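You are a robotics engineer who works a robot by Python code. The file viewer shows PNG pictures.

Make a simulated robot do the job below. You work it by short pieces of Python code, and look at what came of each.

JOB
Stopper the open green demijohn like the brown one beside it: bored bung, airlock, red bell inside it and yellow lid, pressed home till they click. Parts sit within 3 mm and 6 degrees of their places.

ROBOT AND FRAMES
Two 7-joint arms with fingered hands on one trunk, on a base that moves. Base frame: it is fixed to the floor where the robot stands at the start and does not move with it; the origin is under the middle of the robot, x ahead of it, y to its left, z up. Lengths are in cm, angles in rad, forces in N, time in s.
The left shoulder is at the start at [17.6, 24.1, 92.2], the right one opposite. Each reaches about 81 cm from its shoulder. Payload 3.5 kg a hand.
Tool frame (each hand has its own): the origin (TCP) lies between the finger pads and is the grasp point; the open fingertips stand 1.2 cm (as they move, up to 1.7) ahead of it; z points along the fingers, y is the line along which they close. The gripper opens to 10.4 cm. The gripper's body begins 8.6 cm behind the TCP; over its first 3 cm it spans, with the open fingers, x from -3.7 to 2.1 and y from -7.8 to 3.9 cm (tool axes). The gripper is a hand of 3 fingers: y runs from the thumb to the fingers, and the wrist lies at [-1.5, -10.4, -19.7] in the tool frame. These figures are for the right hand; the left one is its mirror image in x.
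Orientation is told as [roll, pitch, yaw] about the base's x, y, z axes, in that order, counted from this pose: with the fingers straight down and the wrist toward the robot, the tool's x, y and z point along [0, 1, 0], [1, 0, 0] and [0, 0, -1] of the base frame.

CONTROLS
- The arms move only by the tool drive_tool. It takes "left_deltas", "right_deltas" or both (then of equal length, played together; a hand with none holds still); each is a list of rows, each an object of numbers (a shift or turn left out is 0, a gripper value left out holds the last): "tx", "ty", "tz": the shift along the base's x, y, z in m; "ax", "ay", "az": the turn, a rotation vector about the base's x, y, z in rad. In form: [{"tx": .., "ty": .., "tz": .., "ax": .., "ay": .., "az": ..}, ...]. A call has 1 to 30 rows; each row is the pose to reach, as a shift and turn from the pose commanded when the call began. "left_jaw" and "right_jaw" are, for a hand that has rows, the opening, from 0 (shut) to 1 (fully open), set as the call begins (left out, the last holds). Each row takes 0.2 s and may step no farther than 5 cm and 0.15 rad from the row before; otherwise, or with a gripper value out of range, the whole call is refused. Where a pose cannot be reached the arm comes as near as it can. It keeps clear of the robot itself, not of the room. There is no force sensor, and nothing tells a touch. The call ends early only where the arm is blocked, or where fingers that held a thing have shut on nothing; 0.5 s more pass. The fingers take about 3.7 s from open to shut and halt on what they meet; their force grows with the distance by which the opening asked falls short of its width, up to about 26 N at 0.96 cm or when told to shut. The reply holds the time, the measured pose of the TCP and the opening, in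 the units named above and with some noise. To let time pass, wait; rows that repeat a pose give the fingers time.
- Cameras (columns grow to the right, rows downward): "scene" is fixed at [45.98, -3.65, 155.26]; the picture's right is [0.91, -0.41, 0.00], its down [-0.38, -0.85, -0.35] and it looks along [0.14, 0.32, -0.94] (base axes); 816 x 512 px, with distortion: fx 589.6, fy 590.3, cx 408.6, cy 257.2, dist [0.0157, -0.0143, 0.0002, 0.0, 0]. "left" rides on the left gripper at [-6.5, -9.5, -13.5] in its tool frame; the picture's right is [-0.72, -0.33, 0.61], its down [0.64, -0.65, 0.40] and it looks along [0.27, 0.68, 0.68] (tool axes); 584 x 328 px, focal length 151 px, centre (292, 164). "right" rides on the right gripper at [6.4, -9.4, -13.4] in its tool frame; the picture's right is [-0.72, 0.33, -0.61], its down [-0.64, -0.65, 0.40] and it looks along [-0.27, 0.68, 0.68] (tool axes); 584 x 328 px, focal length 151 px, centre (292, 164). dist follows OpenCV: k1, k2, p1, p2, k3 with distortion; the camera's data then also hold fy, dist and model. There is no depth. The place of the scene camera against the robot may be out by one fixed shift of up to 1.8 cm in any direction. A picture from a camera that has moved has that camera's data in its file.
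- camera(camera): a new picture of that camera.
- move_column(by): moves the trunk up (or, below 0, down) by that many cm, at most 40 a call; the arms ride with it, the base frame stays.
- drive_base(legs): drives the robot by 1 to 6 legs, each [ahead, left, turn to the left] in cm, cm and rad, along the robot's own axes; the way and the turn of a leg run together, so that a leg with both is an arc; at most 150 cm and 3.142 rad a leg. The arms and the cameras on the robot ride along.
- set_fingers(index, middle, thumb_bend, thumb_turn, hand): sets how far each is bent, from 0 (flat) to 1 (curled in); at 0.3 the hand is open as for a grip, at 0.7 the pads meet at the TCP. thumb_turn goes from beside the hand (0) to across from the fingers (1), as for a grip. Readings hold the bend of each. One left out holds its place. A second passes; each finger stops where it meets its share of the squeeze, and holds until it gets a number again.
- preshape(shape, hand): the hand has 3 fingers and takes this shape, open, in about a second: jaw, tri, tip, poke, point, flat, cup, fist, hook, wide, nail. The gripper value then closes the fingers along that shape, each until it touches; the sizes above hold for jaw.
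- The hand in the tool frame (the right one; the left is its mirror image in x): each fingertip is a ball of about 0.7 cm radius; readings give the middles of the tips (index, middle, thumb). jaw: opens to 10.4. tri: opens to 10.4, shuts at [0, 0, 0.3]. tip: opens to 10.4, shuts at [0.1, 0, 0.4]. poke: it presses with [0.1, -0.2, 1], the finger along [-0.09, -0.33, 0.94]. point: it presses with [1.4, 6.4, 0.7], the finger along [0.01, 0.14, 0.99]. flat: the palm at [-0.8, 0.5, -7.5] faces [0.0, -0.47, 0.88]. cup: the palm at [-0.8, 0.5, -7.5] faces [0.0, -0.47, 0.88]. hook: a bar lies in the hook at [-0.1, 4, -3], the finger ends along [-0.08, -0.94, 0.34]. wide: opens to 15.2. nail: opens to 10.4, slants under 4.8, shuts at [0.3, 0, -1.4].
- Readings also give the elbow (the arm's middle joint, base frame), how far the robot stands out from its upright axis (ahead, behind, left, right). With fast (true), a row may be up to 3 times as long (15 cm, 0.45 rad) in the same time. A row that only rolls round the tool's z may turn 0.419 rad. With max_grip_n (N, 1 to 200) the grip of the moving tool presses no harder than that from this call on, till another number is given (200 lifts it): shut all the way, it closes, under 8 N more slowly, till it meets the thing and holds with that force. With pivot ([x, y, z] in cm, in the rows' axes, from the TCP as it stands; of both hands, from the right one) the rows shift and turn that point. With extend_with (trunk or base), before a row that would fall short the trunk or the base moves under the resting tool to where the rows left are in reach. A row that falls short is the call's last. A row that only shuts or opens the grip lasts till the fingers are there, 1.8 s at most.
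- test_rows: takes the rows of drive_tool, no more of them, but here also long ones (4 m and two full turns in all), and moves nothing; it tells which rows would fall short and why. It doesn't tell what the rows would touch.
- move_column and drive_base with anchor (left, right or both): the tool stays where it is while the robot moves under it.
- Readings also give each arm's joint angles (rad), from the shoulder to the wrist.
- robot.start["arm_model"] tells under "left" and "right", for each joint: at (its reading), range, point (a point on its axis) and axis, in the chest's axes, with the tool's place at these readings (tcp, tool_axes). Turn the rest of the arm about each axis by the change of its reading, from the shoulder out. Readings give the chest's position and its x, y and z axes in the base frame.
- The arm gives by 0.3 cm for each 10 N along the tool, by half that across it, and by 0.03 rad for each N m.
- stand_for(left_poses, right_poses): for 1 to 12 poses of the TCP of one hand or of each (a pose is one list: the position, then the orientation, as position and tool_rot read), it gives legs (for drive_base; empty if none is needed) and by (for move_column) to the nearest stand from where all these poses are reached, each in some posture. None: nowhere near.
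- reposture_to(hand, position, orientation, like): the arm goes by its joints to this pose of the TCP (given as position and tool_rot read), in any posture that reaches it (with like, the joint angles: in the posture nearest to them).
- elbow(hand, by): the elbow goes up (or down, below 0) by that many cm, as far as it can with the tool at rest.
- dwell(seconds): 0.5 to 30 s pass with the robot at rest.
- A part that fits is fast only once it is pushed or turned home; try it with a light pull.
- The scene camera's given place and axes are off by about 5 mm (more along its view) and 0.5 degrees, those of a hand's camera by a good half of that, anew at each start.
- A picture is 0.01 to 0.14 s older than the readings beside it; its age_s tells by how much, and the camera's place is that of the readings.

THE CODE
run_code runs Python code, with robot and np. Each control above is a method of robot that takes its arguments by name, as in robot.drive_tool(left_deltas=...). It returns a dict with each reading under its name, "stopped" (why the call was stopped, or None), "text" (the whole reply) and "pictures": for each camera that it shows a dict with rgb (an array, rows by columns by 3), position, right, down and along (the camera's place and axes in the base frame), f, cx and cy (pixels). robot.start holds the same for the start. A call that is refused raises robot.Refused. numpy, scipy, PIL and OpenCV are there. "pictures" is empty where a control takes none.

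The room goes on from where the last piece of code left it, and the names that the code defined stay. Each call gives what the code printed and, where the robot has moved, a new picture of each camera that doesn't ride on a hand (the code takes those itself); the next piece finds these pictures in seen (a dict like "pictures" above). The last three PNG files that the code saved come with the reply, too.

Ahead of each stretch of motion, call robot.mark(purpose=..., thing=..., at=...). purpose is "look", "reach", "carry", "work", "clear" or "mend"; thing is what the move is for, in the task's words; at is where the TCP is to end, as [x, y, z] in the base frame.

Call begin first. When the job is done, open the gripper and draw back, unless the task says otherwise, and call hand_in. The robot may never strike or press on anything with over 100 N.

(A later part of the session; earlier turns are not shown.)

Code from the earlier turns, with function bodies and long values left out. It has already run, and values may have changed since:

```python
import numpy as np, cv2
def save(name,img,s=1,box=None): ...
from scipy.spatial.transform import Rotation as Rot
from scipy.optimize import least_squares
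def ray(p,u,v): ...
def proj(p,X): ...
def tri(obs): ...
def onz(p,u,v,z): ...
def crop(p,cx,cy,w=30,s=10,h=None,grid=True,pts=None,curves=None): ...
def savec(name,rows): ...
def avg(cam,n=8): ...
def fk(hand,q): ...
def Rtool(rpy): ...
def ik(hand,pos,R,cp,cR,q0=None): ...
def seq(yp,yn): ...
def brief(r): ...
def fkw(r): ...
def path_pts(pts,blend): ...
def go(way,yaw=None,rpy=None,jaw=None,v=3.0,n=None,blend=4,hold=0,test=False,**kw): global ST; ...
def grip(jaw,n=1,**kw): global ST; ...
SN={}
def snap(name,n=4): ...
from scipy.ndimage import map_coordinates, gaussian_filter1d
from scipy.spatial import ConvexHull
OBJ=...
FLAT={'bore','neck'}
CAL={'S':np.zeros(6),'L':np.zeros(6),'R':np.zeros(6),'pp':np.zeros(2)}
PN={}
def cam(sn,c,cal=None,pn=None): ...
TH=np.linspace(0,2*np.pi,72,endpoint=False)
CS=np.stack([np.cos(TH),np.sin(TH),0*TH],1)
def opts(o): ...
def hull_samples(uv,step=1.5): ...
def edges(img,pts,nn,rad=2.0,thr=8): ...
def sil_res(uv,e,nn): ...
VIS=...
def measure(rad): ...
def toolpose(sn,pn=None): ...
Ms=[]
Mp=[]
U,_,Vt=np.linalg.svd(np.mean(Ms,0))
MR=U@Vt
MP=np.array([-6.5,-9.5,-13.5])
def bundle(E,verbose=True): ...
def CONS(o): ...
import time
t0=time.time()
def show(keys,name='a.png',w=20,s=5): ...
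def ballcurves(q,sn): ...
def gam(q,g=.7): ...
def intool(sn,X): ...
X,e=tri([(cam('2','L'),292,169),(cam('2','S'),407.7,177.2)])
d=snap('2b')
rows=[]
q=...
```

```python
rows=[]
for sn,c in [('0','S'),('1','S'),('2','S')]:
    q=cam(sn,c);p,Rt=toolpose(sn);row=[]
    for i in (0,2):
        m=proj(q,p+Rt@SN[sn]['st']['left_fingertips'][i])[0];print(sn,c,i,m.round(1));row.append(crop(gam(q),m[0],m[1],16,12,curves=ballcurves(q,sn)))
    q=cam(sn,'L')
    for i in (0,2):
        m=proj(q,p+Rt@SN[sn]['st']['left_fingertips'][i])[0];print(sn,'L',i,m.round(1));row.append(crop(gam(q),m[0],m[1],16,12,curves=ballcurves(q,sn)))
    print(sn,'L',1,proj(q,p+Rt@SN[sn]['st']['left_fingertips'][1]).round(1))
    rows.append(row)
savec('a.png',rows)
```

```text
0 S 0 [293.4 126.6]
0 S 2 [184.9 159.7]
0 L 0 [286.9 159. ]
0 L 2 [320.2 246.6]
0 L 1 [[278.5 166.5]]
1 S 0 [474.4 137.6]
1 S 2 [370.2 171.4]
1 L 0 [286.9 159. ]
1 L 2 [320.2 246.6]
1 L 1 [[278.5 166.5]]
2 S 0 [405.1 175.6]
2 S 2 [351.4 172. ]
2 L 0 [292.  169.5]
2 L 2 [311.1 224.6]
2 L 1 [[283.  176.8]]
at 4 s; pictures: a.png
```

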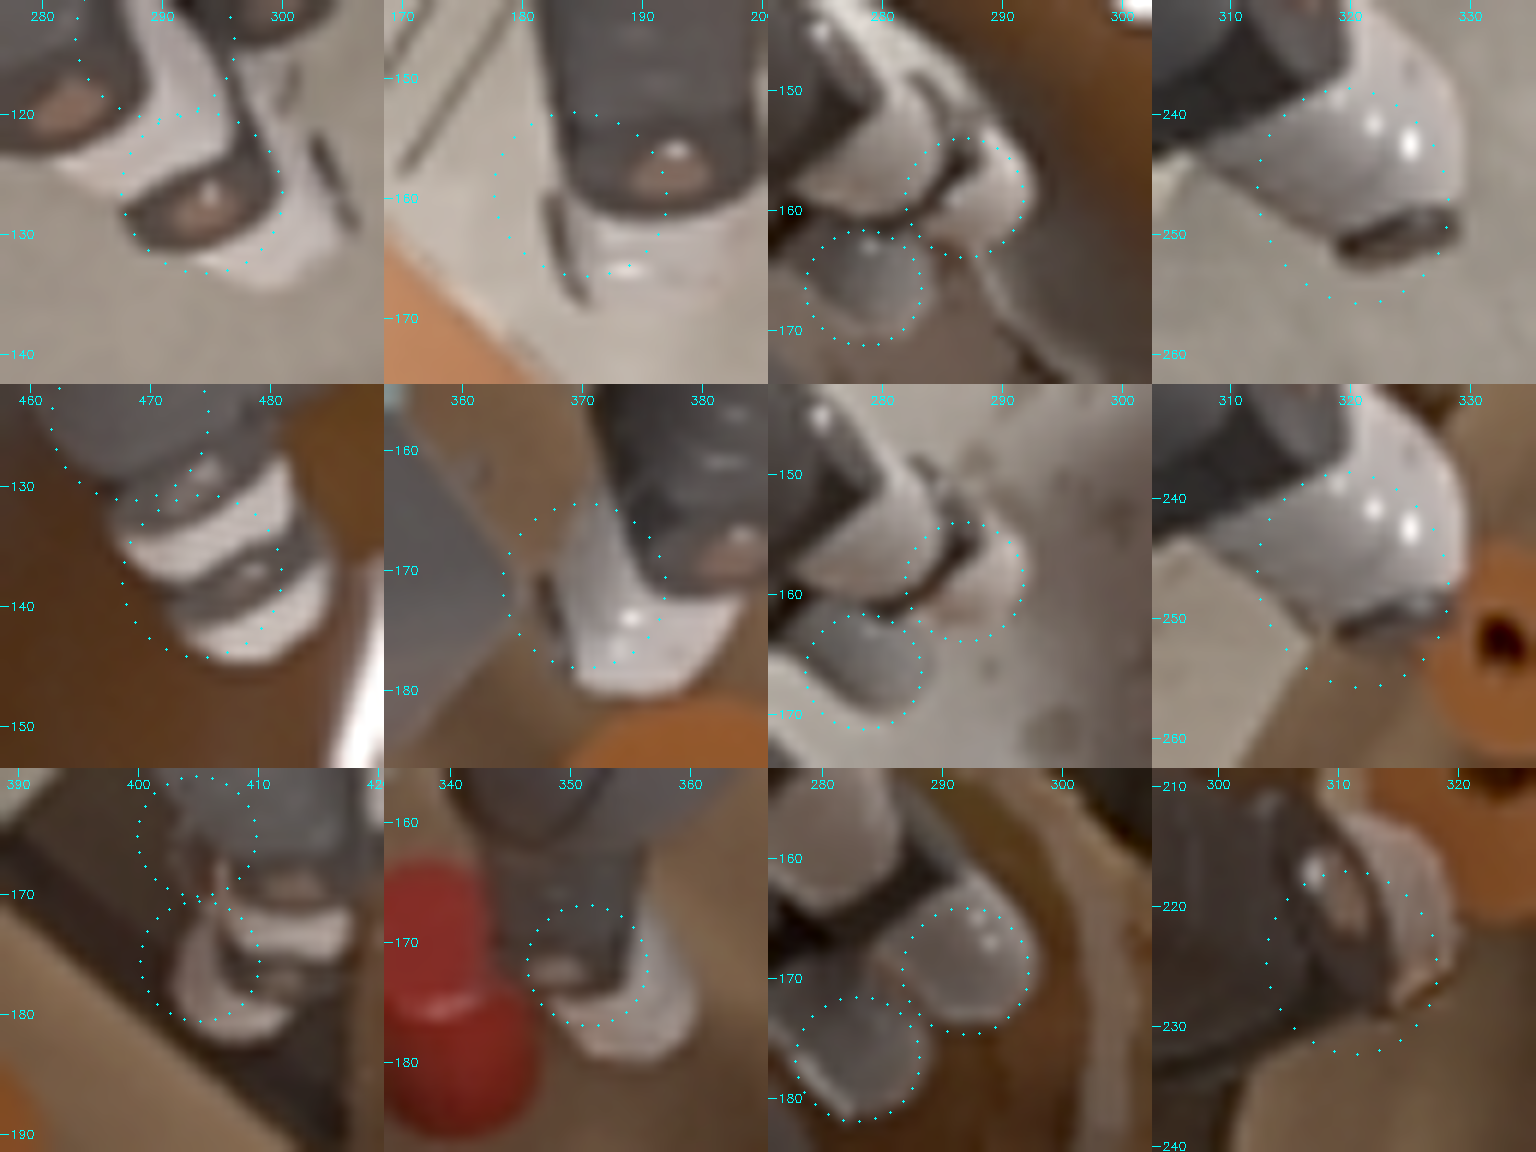

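```python
T0=SN['0']['st']['left_fingertips'];T2=SN['2']['st']['left_fingertips']
PTS=[('0','S',T0[0],298.3,127.6,1),('1','S',T0[0],478,138,1),('1','S',T0[2],375.5,173,2),('2','S',T2[0],408,177,.8),('2','S',T2[2],355.5,174.7,1.6),
('1','L',T0[0],287.5,158.5,.8),('1','L',T0[1],279.3,165.7,.8),('1','L',T0[2],321,243.5,2.5),('2','L',T2[0],292.7,169,.8),('2','L',T2[1],283.5,176.5,.8),('2','L',T2[2],312.7,220,2.5)]
def bundle(E,verbose=True):
    names=list(OBJ);pk=[k for k in VIS if k[1]!='S']
    for k in pk: PN.setdefault(k,np.zeros(6))
    x0=np.r_[CAL['S'],CAL['L'],CAL['R'],CAL['pp'],np.concatenate([PN[k] for k in pk]),np.concatenate([OBJ[n] for n in names])]
    def un(x):
        cal={'S':x[:6],'L':x[6:12],'R':x[12:18],'pp':x[18:20]};pn={k:x[20+6*i:26+6*i] for i,k in enumerate(pk)};o=20+6*len(pk)
        return cal,pn,{n:x[o+6*i:o+6*i+6] for i,n in enumerate(names)}
    def f(x):
        cal,pn,ob=un(x);cs={k:cam(*k,cal,pn) for k in VIS};P3={n:opts(ob[n]) for n in names};res=[]
        for sn,c,n,e,nn,g in E:
            r=sil_res(proj(cs[sn,c],P3[n]),e,nn)/.3
            res.append(np.sign(r)*np.sqrt(np.log1p(r*r))*(.2 if n.startswith('lock') else .4))
        for sn,c,t,u,v,sg in PTS:
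            p,Rt=toolpose(sn,pn);res.append((proj(cam(sn,c,cal,pn),p+Rt@t)[0]-[u,v])/sg)
        res+=[cal['S']/np.r_[[1.]*3,[.007]*3],cal['L']/np.r_[.2,.2,.35,[.004]*3],cal['R']/np.r_[.2,.2,.35,[.004]*3],(cal['pp']+.3)/.3]
        res+=[pn[k]/np.r_[[.1]*3,[.0015]*3] for k in pk]
        res.append(np.array(CONS(ob))/.02)
        return np.concatenate(res)
    s=least_squares(f,x0,x_scale='jac',max_nfev=15)
    cal,pn,ob=un(s.x);CAL.update(cal);PN.update(pn);OBJ.update(ob)
    if verbose:
        sd=un(np.sqrt(np.diag(np.linalg.pinv(s.jac.T@s.jac))))
        for k in cal: print(k,cal[k].round(4),sd[0][k].round(4))
        for k in pn:
            if k[1]=='L': print(k,pn[k].round(4),'tool-cmd',(toolpose(k[0])[0]-SN[k[0]]['p']).round(2))
        for k in ob: print(k,ob[k].round(2),sd[2][k].round(2))
for n in ['bell','bung','solid','lid']: OBJ[n][4]-=.15
for rad in [2,1.5,1.5]:
    E=measure(rad);bundle(E,False)
bundle(E)
show(list(VIS))
```

```text
S [-1.0064 -0.5413  1.253  -0.0024  0.0053  0.0005] [0.2226 0.26   0.2609 0.0033 0.0028 0.0026]
L [-0.1115  0.0404 -0.4095 -0.0012 -0.0018  0.0004] [0.0762 0.0755 0.1185 0.0024 0.0027 0.0025]
R [-0.0248  0.1172 -0.6689 -0.0023 -0.0048 -0.0016] [0.1423 0.147  0.164  0.0031 0.0027 0.0026]
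pp [-0.3161 -0.4324] [0.2559 0.2612]
('0', 'L') [ 0.0173 -0.0132  0.0575 -0.0001 -0.0001  0.0003] tool-cmd [-0.11 -0.03 -0.14]
('1', 'L') [ 0.0177 -0.0201 -0.0407  0.0001  0.0004 -0.0002] tool-cmd [-0.05 -0.03 -0.25]
('2', 'L') [-0.0453  0.0059  0.0243  0.     -0.0006 -0.0002] tool-cmd [-0.09 -0.07 -0.15]
bell [54.18 42.39 74.39  1.1  70.88  1.1 ] [0.11 0.12 0.17 0.02 0.18 0.01]
bung [58.45 36.26 74.51  1.88 70.88  1.41] [0.1  0.1  0.16 0.01 0.18 0.03]
solid [63.78 21.68 74.51  1.88 70.88  1.41] [0.11 0.09 0.16 0.01 0.18 0.03]
lid [69.52  7.83 72.1   2.13 70.88  2.13] [0.13 0.12 0.18 0.02 0.18 0.02]
bore [58.46 36.25 74.51  0.62 74.51  0.62] [0.1  0.1  0.16 0.03 0.16 0.02]
neck [85.73 16.05 84.81  1.71 84.81  1.71] [0.18 0.11 0.17 0.03 0.17 0.02]
blid [76.54 39.19 94.44  2.1  93.23  2.1 ] [0.13 0.11 0.13 0.02 0.13 0.02]
lock [61.15 28.43 80.62  1.8  74.78  1.8 ] [0.11 0.09 0.15 0.03 0.19 0.03]
at 4 s; pictures: a.png
```

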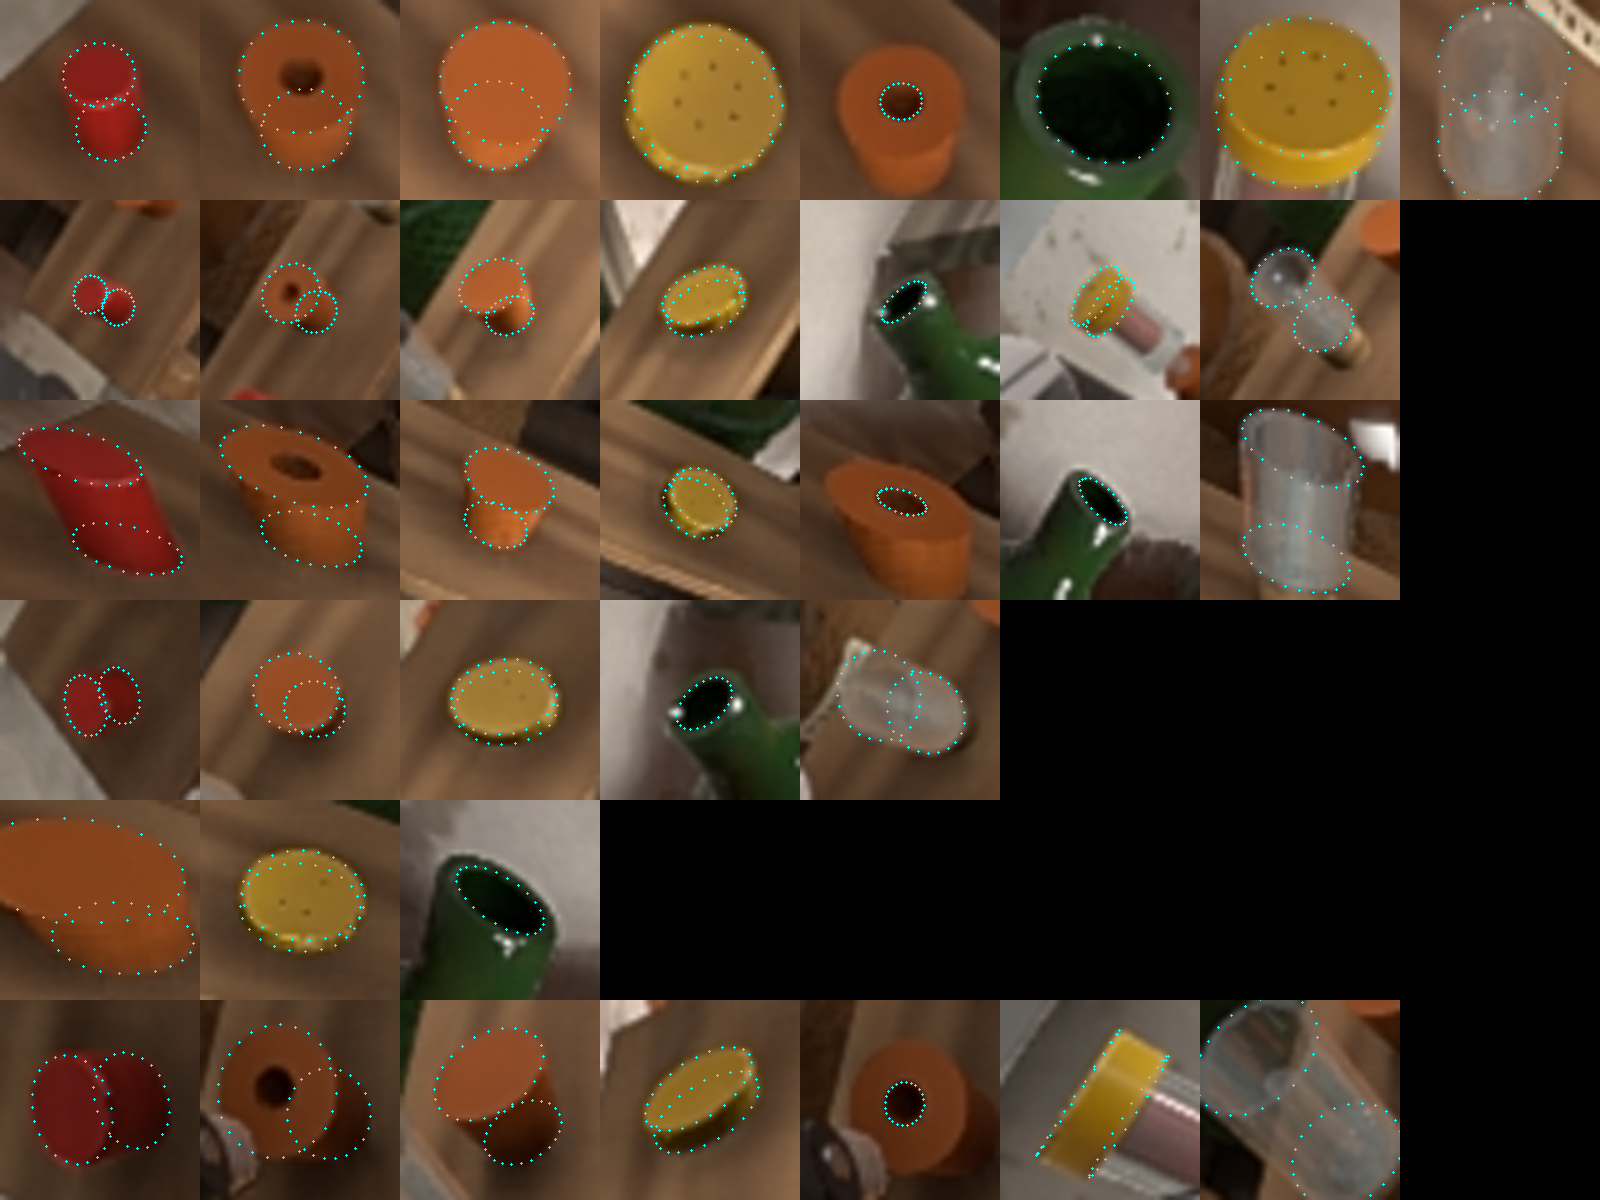

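```python
def circ(x,y,z,r): return CS*r+[x,y,z]
bx,by=OBJ['blid'][:2]
mod=[(84.8,2.3),(86.45,1.9),(87.9,1.8),(89.6,1.1),(93.15,2.13),(94.5,2.13)]
row=[]
for k,w,h,s in [(('0','S'),24,45,12),(('0','L'),24,20,14),(('0','R'),16,14,14)]:
    q=cam(*k);m=proj(q,[bx,by,89.5 if k[1]!='R' else 85])[0]
    row.append(crop(gam(q),m[0],m[1],w,s,h=h,curves=[proj(q,circ(bx,by,z,r))[::2] for z,r in mod]))
q=cam('2','L');m=proj(q,[bx,by,91.5])[0]
savec('a.png',[row,[crop(gam(q),m[0],m[1],36,12,h=22,curves=[proj(q,circ(bx,by,z,r))[::2] for z,r in mod])]])
```

```text
at 4 s; pictures: a.png
```

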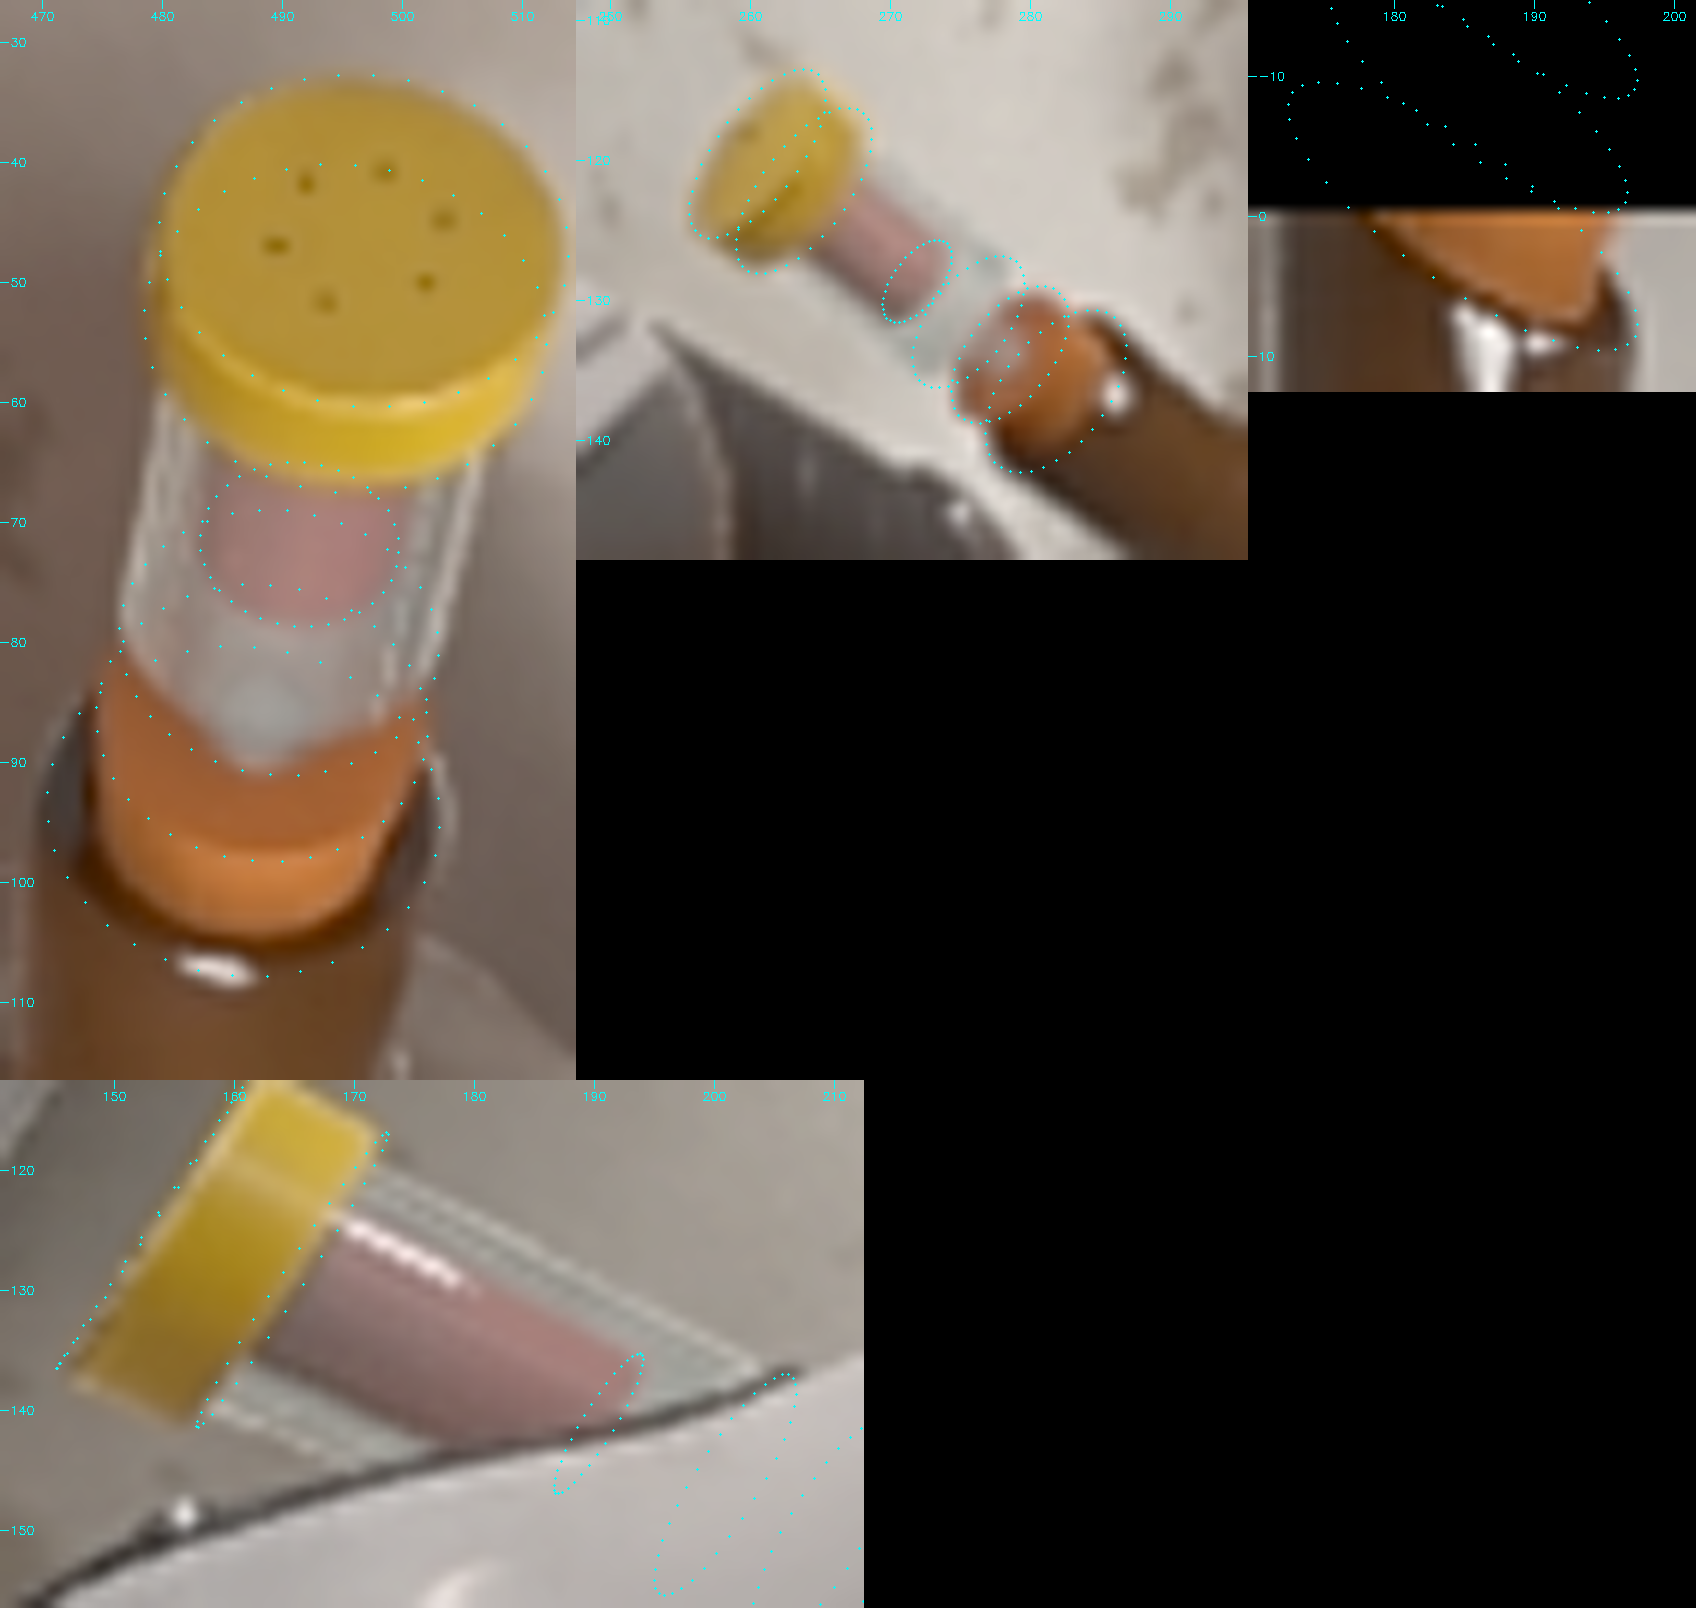

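```python
go([[58.45,36.15,74.3]],v=1.5)
d=snap('3')
VIS[('3','L')]=['bell','solid','lid','lock','bore']
for rad in [2.5,1.5]:
    E=measure(rad);bundle(E,rad==1.5)
print(intool('3',OBJ['bung'][:3]))
def look(sn,curves3d=(),cams='LS',center=None,w=45,s=8,name='a.png',balls=False,g=.7):
    row=[]
    for c in cams:
        q=cam(sn,c);m=proj(q,toolpose(sn)[0]-[0,0,1.5] if center is None else center)[0]
        row.append(crop(gam(q,g),m[0],m[1],w,s,curves=[proj(q,x)[::2] for x in curves3d]+(ballcurves(q,sn) if balls else [])))
    savec(name,[row[:2],row[2:]] if len(row)>2 else [row])
look('3',[opts(OBJ['bung'])],balls=True);save('l.png',d['L']['rgb'],2)
```

```text
t 5.2 stopped None cmd [58.45 36.15 74.3 ] pos [58.55, 36.05, 74.29] rot [-0.004, -0.002, -0.4] open 6.1 tips [[-0.58, 3.75, 0.43], [1.04, 3.75, 0.35], [0.06, -3.79, 0.26]] bend [0.47, 0.47, 0.46, 1.0] q [2.272, 2.115, -1.642, 2.243, 1.737, -1.136, -0.29] chest [32.84, -8.93, 93.2] [0.8989, -0.0001, -0.4381]
   fk [58.54 36.1  74.36] [-0.0019 -0.0021 -0.3989]
S [-0.9826 -0.5391  1.2357 -0.0027  0.0053  0.0001] [0.2283 0.2553 0.2452 0.0031 0.0029 0.0026]
L [-0.1183  0.0537 -0.4213 -0.0008 -0.0018  0.0004] [0.0712 0.0737 0.1157 0.0023 0.0025 0.0023]
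R [-0.0158  0.1268 -0.6526 -0.0023 -0.0047 -0.0018] [0.1416 0.1439 0.1632 0.0031 0.0027 0.0025]
pp [-0.3575 -0.4105] [0.2499 0.2552]
('0', 'L') [ 0.025  -0.0211  0.0612 -0.0001 -0.0001  0.0002] tool-cmd [-0.1  -0.04 -0.15]
('1', 'L') [ 0.0277 -0.0326 -0.0367  0.0001  0.0004 -0.0004] tool-cmd [-0.05 -0.05 -0.25]
('2', 'L') [-0.0293 -0.0208  0.0389  0.     -0.0007 -0.0004] tool-cmd [-0.08 -0.11 -0.16]
('3', 'L') [-0.0272  0.0535 -0.0243  0.      0.0001  0.0006] tool-cmd [-0.02 -0.05 -0.03]
bell [54.18 42.35 74.38  1.11 70.89  1.11] [0.1  0.1  0.14 0.01 0.14 0.02]
bung [58.46 36.22 74.51  1.88 70.88  1.4 ] [0.1  0.08 0.13 0.01 0.14 0.03]
solid [63.8  21.65 74.51  1.88 70.88  1.4 ] [0.1  0.08 0.13 0.01 0.14 0.02]
lid [69.54  7.8  72.1   2.13 70.89  2.13] [0.12 0.1  0.15 0.02 0.14 0.02]
bore [58.46 36.22 74.51  0.62 74.51  0.62] [0.1  0.08 0.13 0.03 0.13 0.02]
neck [85.74 16.03 84.81  1.71 84.81  1.71] [0.16 0.11 0.15 0.02 0.15 0.03]
blid [76.54 39.17 94.44  2.1  93.23  2.1 ] [0.12 0.1  0.12 0.02 0.12 0.02]
lock [61.16 28.4  80.62  1.81 74.81  1.81] [0.1  0.07 0.12 0.02 0.15 0.03]
[ 0.12198621 -0.02279563 -0.23446469]
at 5 s; pictures: scene, a.png, l.png
```

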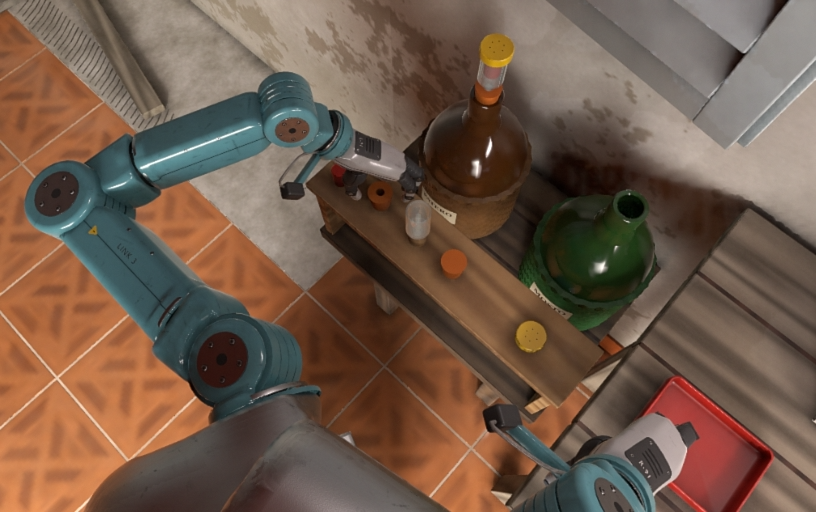

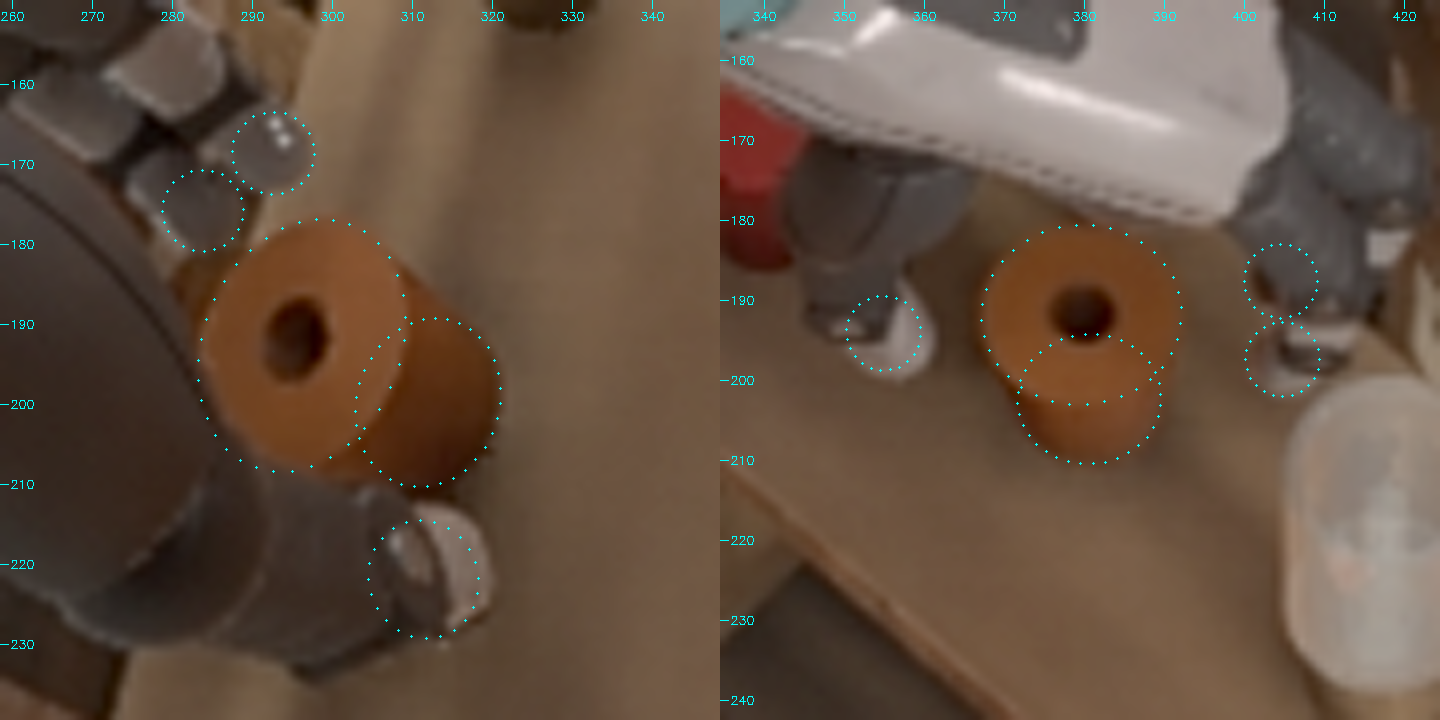

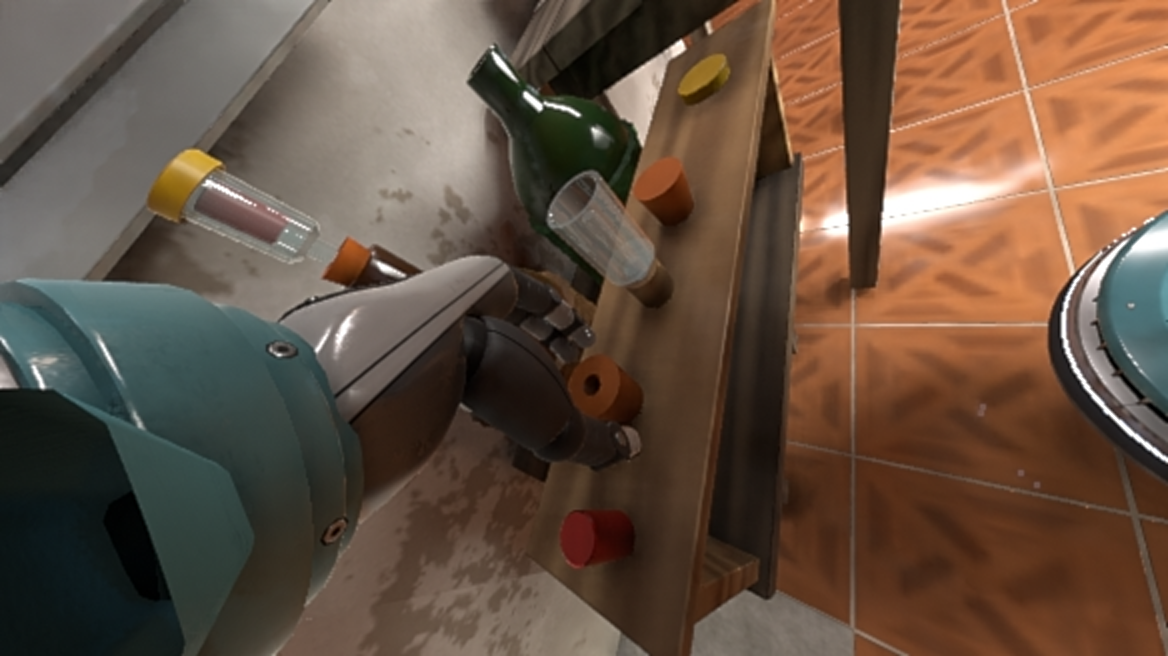

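```python
grip(0,max_grip_n=16)
d=snap('4')
look('4',[opts(OBJ['bung'])],balls=True,w=32,s=12)
q=cam('3','L');bx,by=OBJ['blid'][:2];m=proj(q,[bx,by,90])[0]
mod=[(84.8,2.3),(86.55,1.9),(88.2,1.8),(89.65,1.1),(93.15,2.13),(94.45,2.13)]
savec('b.png',[[crop(gam(q),m[0],m[1],68,11,h=42,curves=[proj(q,circ(bx,by,z,r))[::2] for z,r in mod])]])
```

```text
t 7.3 stopped None cmd [58.45 36.15 74.3 ] pos [58.59, 36.05, 74.25] rot [-0.004, -0.002, -0.4] open 2.72 tips [[-0.56, 1.92, 0.35], [1.08, 1.96, 0.36], [-0.04, -2.41, 0.22]] bend [0.61, 0.61, 0.58, 1.0] q [2.271, 2.115, -1.642, 2.243, 1.737, -1.136, -0.288] chest [32.92, -8.92, 93.18] [0.8986, -0.0001, -0.4388]
   fk [58.52 36.1  74.34] [-0.0035 -0.0011 -0.3973]
at 7 s; pictures: scene, a.png, b.png
```

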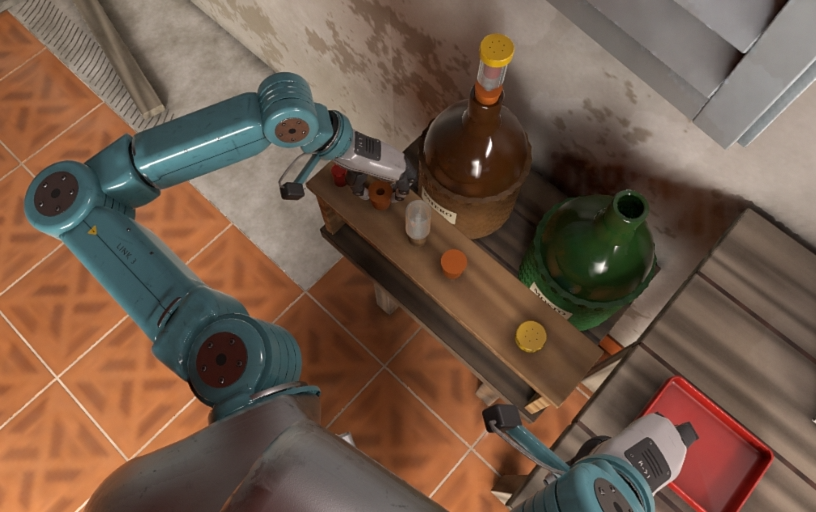

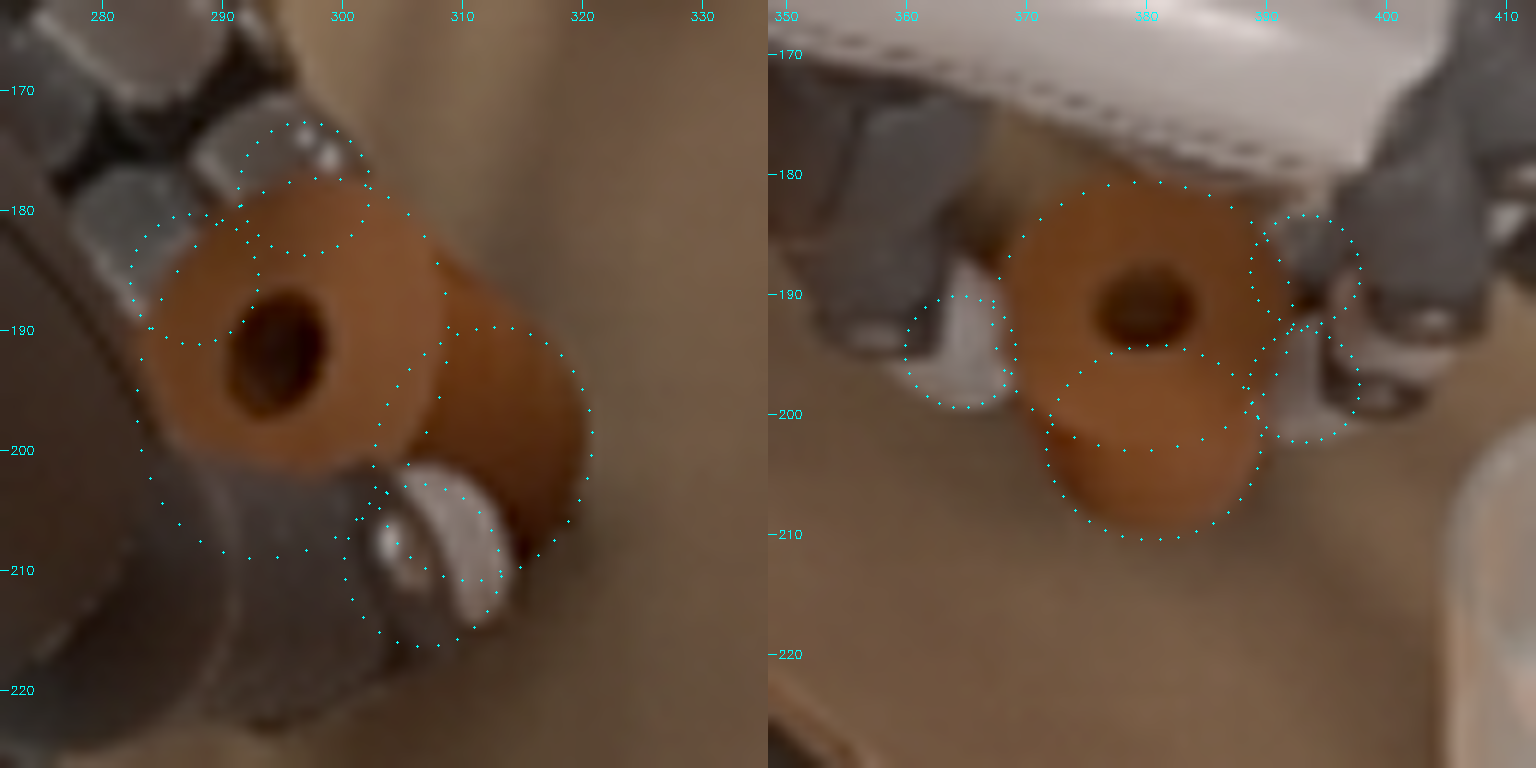

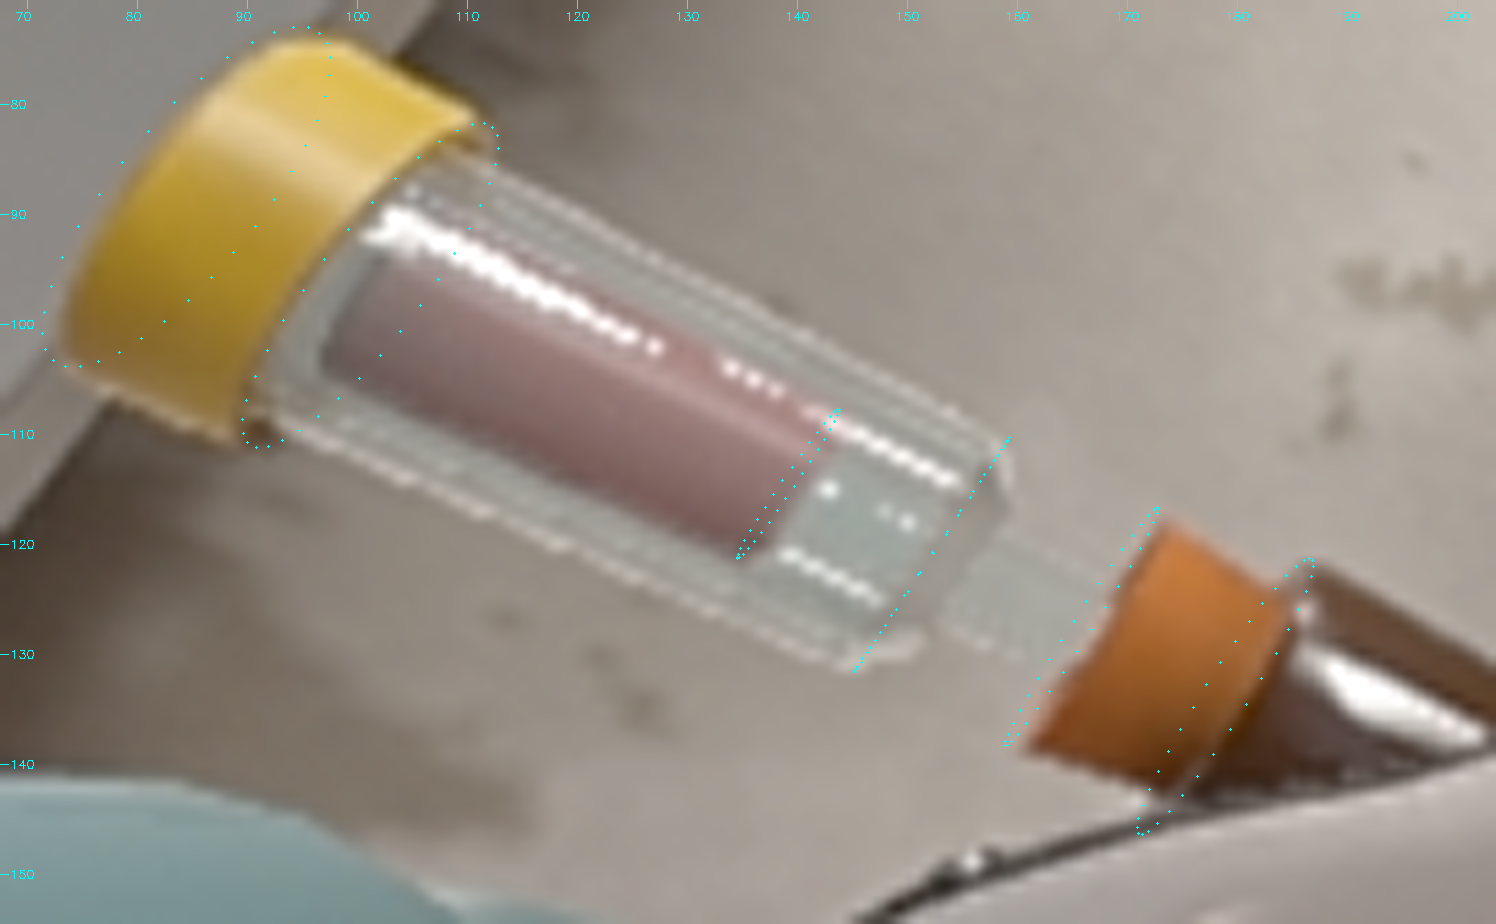

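```python
sc=tri([(cam('0','S'),725,149),(cam('0','R'),313.5,38.5),(cam('0','L'),297,37.5),(cam('1','L'),295,73.5),(cam('2','L'),213,12)]);print(sc,n@sc[0] if not isinstance(n,str) else '')
NW=np.array([.958,.287,0]);print('clear',NW@sc[0]-NW@OBJ['neck'][:3])
YN=-.8
tgt=np.r_[OBJ['neck'][:2],89.6]-Rtool([0,0,YN])@[.14,0,0]
robot.mark(purpose='carry',thing='bored bung',at=[float(tgt[0]),float(tgt[1]),86.3])
go([[58.45,36.15,87],[tgt[0]-4,tgt[1]+3,91],tgt],yaw=YN,blend=6)
d=snap('5')
p,Rt=toolpose('5');print(p)
look('5',[opts(OBJ['neck'])],cams='LSR',center=OBJ['neck'][:3]+[0,0,2],w=36,s=10);save('l.png',d['L']['rgb'],2)
```

```text
(array([92.54906469, 14.63248412, 96.44727238]), [array([0.8, 0.1]), array([-0.2, -0.4]), array([0.3, 0.7]), array([-0.1, -0.4]), array([-0. , -0.6])]) 
clear 6.117604592919889
t 11.1 stopped None cmd [85.64 15.94 89.6 ] pos [85.71, 16.11, 89.52] rot [-0.003, 0.001, -0.798] open 2.67 tips [[-0.56, 1.92, 0.35], [1.08, 1.96, 0.36], [-0.04, -2.41, 0.22]] bend [0.6, 0.61, 0.58, 1.0] q [2.25, 0.829, -1.346, 1.346, 1.794, -1.36, -0.232] chest [32.97, -8.91, 93.26] [0.899, -0.0001, -0.438]
   fk [85.73 16.05 89.51] [-0.0035  0.0036 -0.7983]
[85.57458725 16.00781001 89.48853767]
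at 11 s; pictures: scene, a.png, l.png
```

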